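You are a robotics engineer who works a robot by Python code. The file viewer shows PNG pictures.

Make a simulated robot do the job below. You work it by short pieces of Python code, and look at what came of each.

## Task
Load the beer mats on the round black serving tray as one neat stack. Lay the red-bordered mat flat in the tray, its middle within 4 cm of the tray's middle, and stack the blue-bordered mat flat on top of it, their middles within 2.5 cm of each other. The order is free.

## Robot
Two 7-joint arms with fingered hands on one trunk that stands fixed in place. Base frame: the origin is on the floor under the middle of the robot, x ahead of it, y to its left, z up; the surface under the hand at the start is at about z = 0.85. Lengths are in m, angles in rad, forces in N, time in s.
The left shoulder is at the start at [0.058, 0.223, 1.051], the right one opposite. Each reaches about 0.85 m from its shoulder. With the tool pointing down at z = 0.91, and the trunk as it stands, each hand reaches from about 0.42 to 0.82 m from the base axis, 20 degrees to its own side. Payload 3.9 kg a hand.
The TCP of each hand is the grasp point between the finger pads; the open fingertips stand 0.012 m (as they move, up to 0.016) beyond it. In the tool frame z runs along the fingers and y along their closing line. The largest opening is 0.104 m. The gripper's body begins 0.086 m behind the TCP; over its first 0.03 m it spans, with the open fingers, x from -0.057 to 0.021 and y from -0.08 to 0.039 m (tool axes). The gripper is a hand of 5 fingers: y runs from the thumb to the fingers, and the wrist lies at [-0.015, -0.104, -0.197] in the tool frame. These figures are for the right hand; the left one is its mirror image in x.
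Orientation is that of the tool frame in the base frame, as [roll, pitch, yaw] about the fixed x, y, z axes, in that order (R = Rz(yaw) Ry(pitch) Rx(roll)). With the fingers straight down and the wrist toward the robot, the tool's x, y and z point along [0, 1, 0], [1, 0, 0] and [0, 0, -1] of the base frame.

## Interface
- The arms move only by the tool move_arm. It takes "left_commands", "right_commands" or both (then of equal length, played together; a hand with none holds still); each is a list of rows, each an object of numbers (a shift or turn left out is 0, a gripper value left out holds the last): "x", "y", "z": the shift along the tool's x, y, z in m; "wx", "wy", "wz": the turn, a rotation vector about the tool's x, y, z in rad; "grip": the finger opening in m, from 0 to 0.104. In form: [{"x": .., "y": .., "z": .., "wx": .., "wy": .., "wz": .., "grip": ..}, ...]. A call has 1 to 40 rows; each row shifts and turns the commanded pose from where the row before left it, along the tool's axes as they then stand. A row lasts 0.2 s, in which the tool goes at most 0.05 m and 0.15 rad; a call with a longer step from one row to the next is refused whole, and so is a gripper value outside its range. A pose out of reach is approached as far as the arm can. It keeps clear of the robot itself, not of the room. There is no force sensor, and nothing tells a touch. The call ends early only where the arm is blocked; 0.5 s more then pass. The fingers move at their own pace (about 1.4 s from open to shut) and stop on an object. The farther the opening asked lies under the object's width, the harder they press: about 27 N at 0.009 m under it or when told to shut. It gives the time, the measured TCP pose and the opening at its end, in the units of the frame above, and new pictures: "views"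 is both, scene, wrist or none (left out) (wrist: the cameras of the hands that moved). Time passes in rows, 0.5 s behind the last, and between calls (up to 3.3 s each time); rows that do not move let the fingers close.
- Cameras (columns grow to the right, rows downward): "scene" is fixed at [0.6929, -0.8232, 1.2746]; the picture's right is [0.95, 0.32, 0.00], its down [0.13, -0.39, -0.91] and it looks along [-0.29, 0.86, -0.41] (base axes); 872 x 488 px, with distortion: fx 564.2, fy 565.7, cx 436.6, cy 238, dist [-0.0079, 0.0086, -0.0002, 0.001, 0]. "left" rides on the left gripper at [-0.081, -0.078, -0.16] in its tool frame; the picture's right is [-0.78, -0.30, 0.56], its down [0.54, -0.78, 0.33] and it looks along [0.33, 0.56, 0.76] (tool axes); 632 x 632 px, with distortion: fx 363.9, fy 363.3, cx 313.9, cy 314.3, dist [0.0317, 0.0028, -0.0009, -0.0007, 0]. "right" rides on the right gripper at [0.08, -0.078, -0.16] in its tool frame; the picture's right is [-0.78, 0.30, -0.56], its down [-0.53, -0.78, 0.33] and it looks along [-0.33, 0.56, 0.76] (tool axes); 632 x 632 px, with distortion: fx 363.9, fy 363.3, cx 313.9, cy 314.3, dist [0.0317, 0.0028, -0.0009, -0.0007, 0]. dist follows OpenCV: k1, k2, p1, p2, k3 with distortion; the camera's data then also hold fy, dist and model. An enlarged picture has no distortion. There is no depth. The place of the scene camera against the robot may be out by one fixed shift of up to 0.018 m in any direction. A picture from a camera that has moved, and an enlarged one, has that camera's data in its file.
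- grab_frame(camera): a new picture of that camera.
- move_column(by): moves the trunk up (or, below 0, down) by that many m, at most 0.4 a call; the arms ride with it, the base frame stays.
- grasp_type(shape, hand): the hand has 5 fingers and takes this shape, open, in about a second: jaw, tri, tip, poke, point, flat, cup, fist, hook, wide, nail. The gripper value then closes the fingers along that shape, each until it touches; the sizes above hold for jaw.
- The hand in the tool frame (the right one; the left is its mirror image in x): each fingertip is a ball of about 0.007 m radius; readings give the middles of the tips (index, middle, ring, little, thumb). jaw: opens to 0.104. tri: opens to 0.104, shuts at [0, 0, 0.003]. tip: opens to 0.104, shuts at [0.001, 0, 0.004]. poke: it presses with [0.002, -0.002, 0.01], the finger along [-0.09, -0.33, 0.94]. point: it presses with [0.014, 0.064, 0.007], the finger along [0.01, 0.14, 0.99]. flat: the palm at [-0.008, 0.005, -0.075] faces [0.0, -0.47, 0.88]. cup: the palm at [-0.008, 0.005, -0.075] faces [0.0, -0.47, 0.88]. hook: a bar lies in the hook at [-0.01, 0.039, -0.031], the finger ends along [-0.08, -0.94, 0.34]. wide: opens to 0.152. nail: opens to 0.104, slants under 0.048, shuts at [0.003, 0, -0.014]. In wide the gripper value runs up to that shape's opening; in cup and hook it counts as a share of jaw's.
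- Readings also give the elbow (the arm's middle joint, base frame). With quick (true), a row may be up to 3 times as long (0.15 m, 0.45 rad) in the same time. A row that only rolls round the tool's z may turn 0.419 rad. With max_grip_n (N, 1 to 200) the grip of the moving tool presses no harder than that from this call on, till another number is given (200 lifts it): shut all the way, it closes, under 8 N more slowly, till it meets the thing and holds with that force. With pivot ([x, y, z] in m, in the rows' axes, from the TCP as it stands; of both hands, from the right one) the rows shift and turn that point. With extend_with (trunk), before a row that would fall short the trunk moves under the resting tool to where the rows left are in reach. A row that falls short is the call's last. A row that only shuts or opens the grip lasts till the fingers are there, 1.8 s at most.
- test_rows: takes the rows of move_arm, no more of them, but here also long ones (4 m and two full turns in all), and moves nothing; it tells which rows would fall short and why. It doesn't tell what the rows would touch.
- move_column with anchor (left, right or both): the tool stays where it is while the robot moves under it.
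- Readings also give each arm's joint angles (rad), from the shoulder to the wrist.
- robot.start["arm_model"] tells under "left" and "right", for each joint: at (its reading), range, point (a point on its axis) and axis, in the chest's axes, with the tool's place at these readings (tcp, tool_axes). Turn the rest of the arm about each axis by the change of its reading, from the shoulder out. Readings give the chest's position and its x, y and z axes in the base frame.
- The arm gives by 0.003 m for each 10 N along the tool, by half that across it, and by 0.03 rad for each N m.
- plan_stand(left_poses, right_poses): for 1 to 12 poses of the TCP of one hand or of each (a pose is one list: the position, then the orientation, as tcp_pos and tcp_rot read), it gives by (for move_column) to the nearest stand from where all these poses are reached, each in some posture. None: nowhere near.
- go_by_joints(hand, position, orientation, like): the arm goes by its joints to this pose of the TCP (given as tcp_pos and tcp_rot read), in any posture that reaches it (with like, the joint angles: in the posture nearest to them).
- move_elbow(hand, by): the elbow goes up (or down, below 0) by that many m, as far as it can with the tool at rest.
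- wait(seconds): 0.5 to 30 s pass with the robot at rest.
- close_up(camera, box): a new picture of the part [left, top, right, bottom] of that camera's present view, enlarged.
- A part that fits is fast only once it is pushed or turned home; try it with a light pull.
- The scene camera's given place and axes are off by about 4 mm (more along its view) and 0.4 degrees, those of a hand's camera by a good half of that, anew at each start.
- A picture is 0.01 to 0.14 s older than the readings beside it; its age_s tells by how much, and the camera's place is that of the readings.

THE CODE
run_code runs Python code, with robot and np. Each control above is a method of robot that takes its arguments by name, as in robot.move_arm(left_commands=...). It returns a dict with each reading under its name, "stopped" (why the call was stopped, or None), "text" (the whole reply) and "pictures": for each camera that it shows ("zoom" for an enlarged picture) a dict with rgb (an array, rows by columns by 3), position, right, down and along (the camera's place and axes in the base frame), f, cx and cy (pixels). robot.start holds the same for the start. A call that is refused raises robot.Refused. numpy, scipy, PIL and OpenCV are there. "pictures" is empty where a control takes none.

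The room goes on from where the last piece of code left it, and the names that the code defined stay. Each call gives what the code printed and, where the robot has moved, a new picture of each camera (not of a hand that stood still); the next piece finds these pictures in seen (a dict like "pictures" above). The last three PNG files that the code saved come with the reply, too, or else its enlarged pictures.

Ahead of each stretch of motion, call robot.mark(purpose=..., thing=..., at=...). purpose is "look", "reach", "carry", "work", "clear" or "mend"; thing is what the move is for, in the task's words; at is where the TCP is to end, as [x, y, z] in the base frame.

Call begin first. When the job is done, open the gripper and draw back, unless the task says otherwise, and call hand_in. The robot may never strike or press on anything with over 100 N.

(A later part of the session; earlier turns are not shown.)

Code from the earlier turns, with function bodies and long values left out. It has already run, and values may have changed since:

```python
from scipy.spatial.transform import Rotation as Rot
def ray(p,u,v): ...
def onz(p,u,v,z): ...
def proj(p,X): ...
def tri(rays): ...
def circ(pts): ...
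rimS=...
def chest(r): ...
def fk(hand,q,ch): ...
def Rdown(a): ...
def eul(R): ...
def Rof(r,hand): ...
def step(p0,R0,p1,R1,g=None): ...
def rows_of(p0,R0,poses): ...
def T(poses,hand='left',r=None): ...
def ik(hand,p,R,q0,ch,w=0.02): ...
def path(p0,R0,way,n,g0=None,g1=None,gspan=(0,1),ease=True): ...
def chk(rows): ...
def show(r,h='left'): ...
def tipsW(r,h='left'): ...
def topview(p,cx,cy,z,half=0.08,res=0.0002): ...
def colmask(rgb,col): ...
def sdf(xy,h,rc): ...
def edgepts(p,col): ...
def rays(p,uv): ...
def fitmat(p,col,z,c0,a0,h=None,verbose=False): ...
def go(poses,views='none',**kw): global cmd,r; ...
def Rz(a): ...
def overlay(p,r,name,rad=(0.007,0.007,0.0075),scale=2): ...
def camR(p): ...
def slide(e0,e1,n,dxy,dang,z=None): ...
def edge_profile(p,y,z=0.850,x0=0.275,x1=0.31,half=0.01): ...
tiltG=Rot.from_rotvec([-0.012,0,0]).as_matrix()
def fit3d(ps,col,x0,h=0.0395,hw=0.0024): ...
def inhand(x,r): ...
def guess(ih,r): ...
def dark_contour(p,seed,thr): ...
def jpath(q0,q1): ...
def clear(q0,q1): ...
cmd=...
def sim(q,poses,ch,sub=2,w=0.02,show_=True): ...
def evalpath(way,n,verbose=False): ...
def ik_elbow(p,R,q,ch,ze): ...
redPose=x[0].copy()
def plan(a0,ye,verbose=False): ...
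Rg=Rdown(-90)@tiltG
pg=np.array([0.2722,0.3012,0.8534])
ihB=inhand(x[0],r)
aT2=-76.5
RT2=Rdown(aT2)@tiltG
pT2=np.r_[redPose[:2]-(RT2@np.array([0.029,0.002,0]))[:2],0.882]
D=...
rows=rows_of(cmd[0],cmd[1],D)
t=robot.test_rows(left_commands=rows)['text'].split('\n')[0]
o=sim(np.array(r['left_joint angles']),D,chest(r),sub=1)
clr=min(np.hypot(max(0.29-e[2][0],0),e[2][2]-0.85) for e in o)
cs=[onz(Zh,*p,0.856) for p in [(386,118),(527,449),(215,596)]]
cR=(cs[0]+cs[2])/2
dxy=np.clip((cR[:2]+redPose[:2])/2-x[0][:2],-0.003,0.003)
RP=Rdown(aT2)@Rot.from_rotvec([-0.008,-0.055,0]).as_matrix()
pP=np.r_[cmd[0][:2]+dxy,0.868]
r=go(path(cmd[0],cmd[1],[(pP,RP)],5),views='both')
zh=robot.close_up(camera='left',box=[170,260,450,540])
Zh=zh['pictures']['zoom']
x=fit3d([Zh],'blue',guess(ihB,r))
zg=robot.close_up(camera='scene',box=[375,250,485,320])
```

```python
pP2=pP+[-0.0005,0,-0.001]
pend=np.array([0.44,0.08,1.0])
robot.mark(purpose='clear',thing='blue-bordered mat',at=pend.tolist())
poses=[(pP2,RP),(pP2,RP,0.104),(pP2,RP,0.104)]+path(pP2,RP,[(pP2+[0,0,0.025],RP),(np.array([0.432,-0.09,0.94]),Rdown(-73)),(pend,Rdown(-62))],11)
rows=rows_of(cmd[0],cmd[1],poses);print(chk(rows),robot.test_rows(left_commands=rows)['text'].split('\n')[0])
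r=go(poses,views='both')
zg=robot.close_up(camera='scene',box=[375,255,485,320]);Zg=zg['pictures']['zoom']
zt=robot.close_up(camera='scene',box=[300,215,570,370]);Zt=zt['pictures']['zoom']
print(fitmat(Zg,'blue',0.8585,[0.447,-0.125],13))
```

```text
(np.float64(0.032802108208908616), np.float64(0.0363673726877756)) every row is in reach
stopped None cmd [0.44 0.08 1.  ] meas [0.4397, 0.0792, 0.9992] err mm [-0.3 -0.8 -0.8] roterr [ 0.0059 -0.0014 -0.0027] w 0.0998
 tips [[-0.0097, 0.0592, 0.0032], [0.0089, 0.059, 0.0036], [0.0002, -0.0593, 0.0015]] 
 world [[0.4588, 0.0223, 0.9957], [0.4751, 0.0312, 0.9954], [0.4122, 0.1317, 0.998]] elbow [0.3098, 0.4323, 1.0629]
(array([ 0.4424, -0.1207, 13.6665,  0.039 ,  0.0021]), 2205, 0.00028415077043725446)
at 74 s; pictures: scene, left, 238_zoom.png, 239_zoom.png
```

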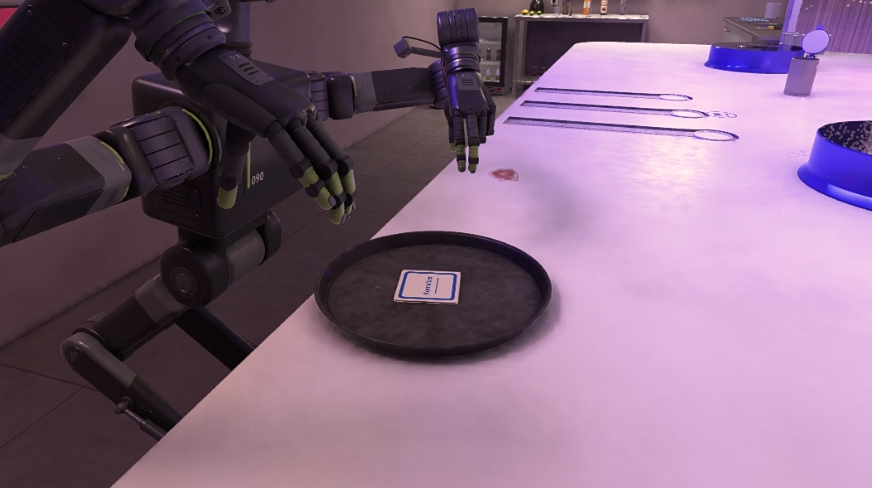

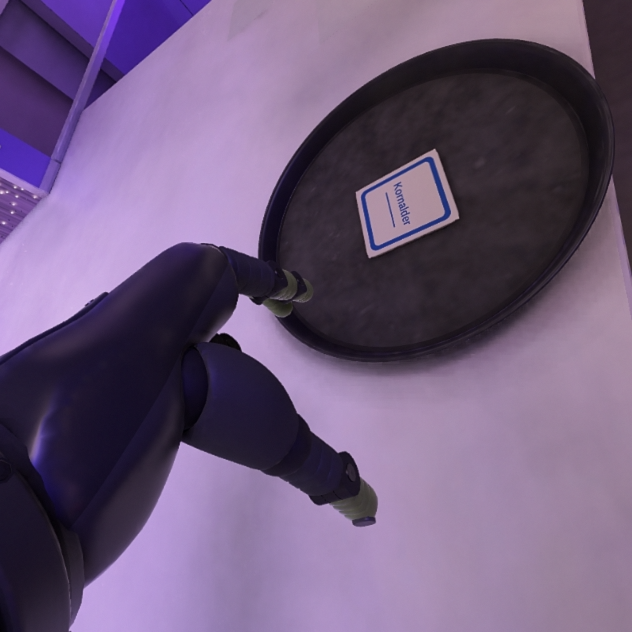

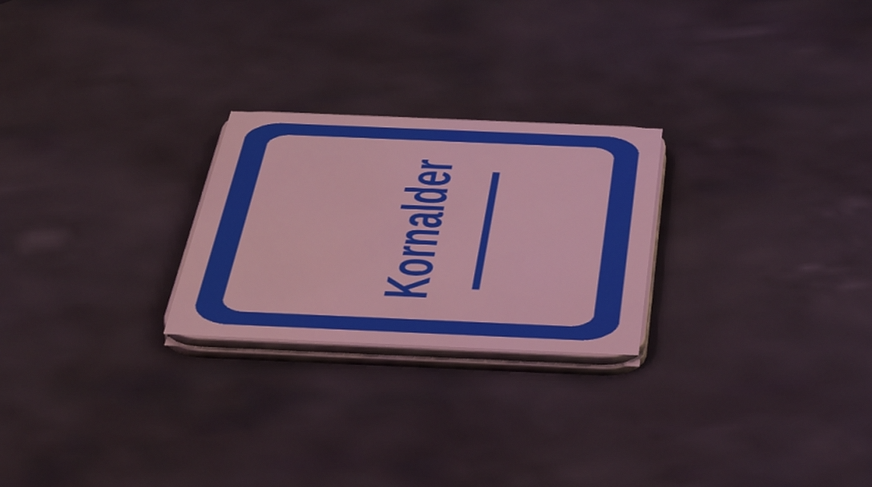

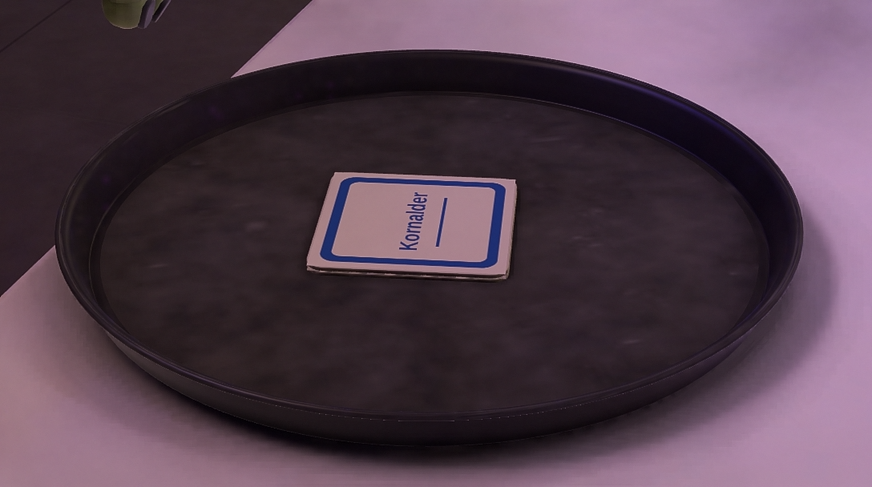

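```python
PL=r['pictures']['left']
rim=[(500,39),(560,52),(600,90),(615,145),(600,210),(560,270),(480,330),(390,361),(320,352),(262,225),(300,148),(380,74),(440,47)]
c=circ([onz(PL,*p,0.875) for p in rim]);print('tray',c)
zl=robot.close_up(camera='left',box=[335,130,485,280]);Zl=zl['pictures']['zoom']
b=fitmat(Zl,'blue',0.8585,[0.456,-0.133],13)[0];print('blue',b,'to tray',np.linalg.norm(b[:2]-c[0][:2]),'to red',np.linalg.norm(b[:2]-redPose[:2]))
print('scene tray',circ([onz(Zt,*p,0.875) for p in rimS]))
```

```text
tray (array([ 0.464 , -0.1352,  0.1739]), np.float64(0.0022494099955305824))
blue [ 0.4563 -0.1309 13.3993  0.0391  0.0023] to tray 0.00885101920085162 to red 0.0026584813371967036
scene tray (array([ 0.4518, -0.1278,  0.1745]), np.float64(0.0026147993977928274))
at 74 s; pictures: 241_zoom.png
```

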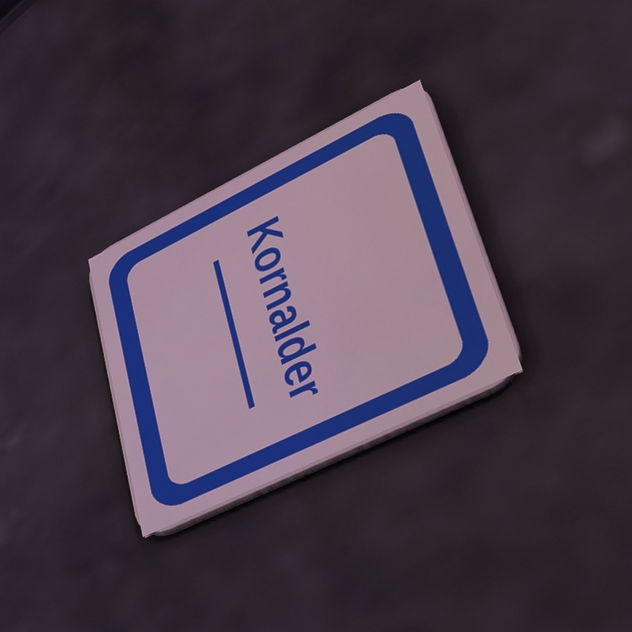

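Request:
hand_in()

```text
Handed in.
```

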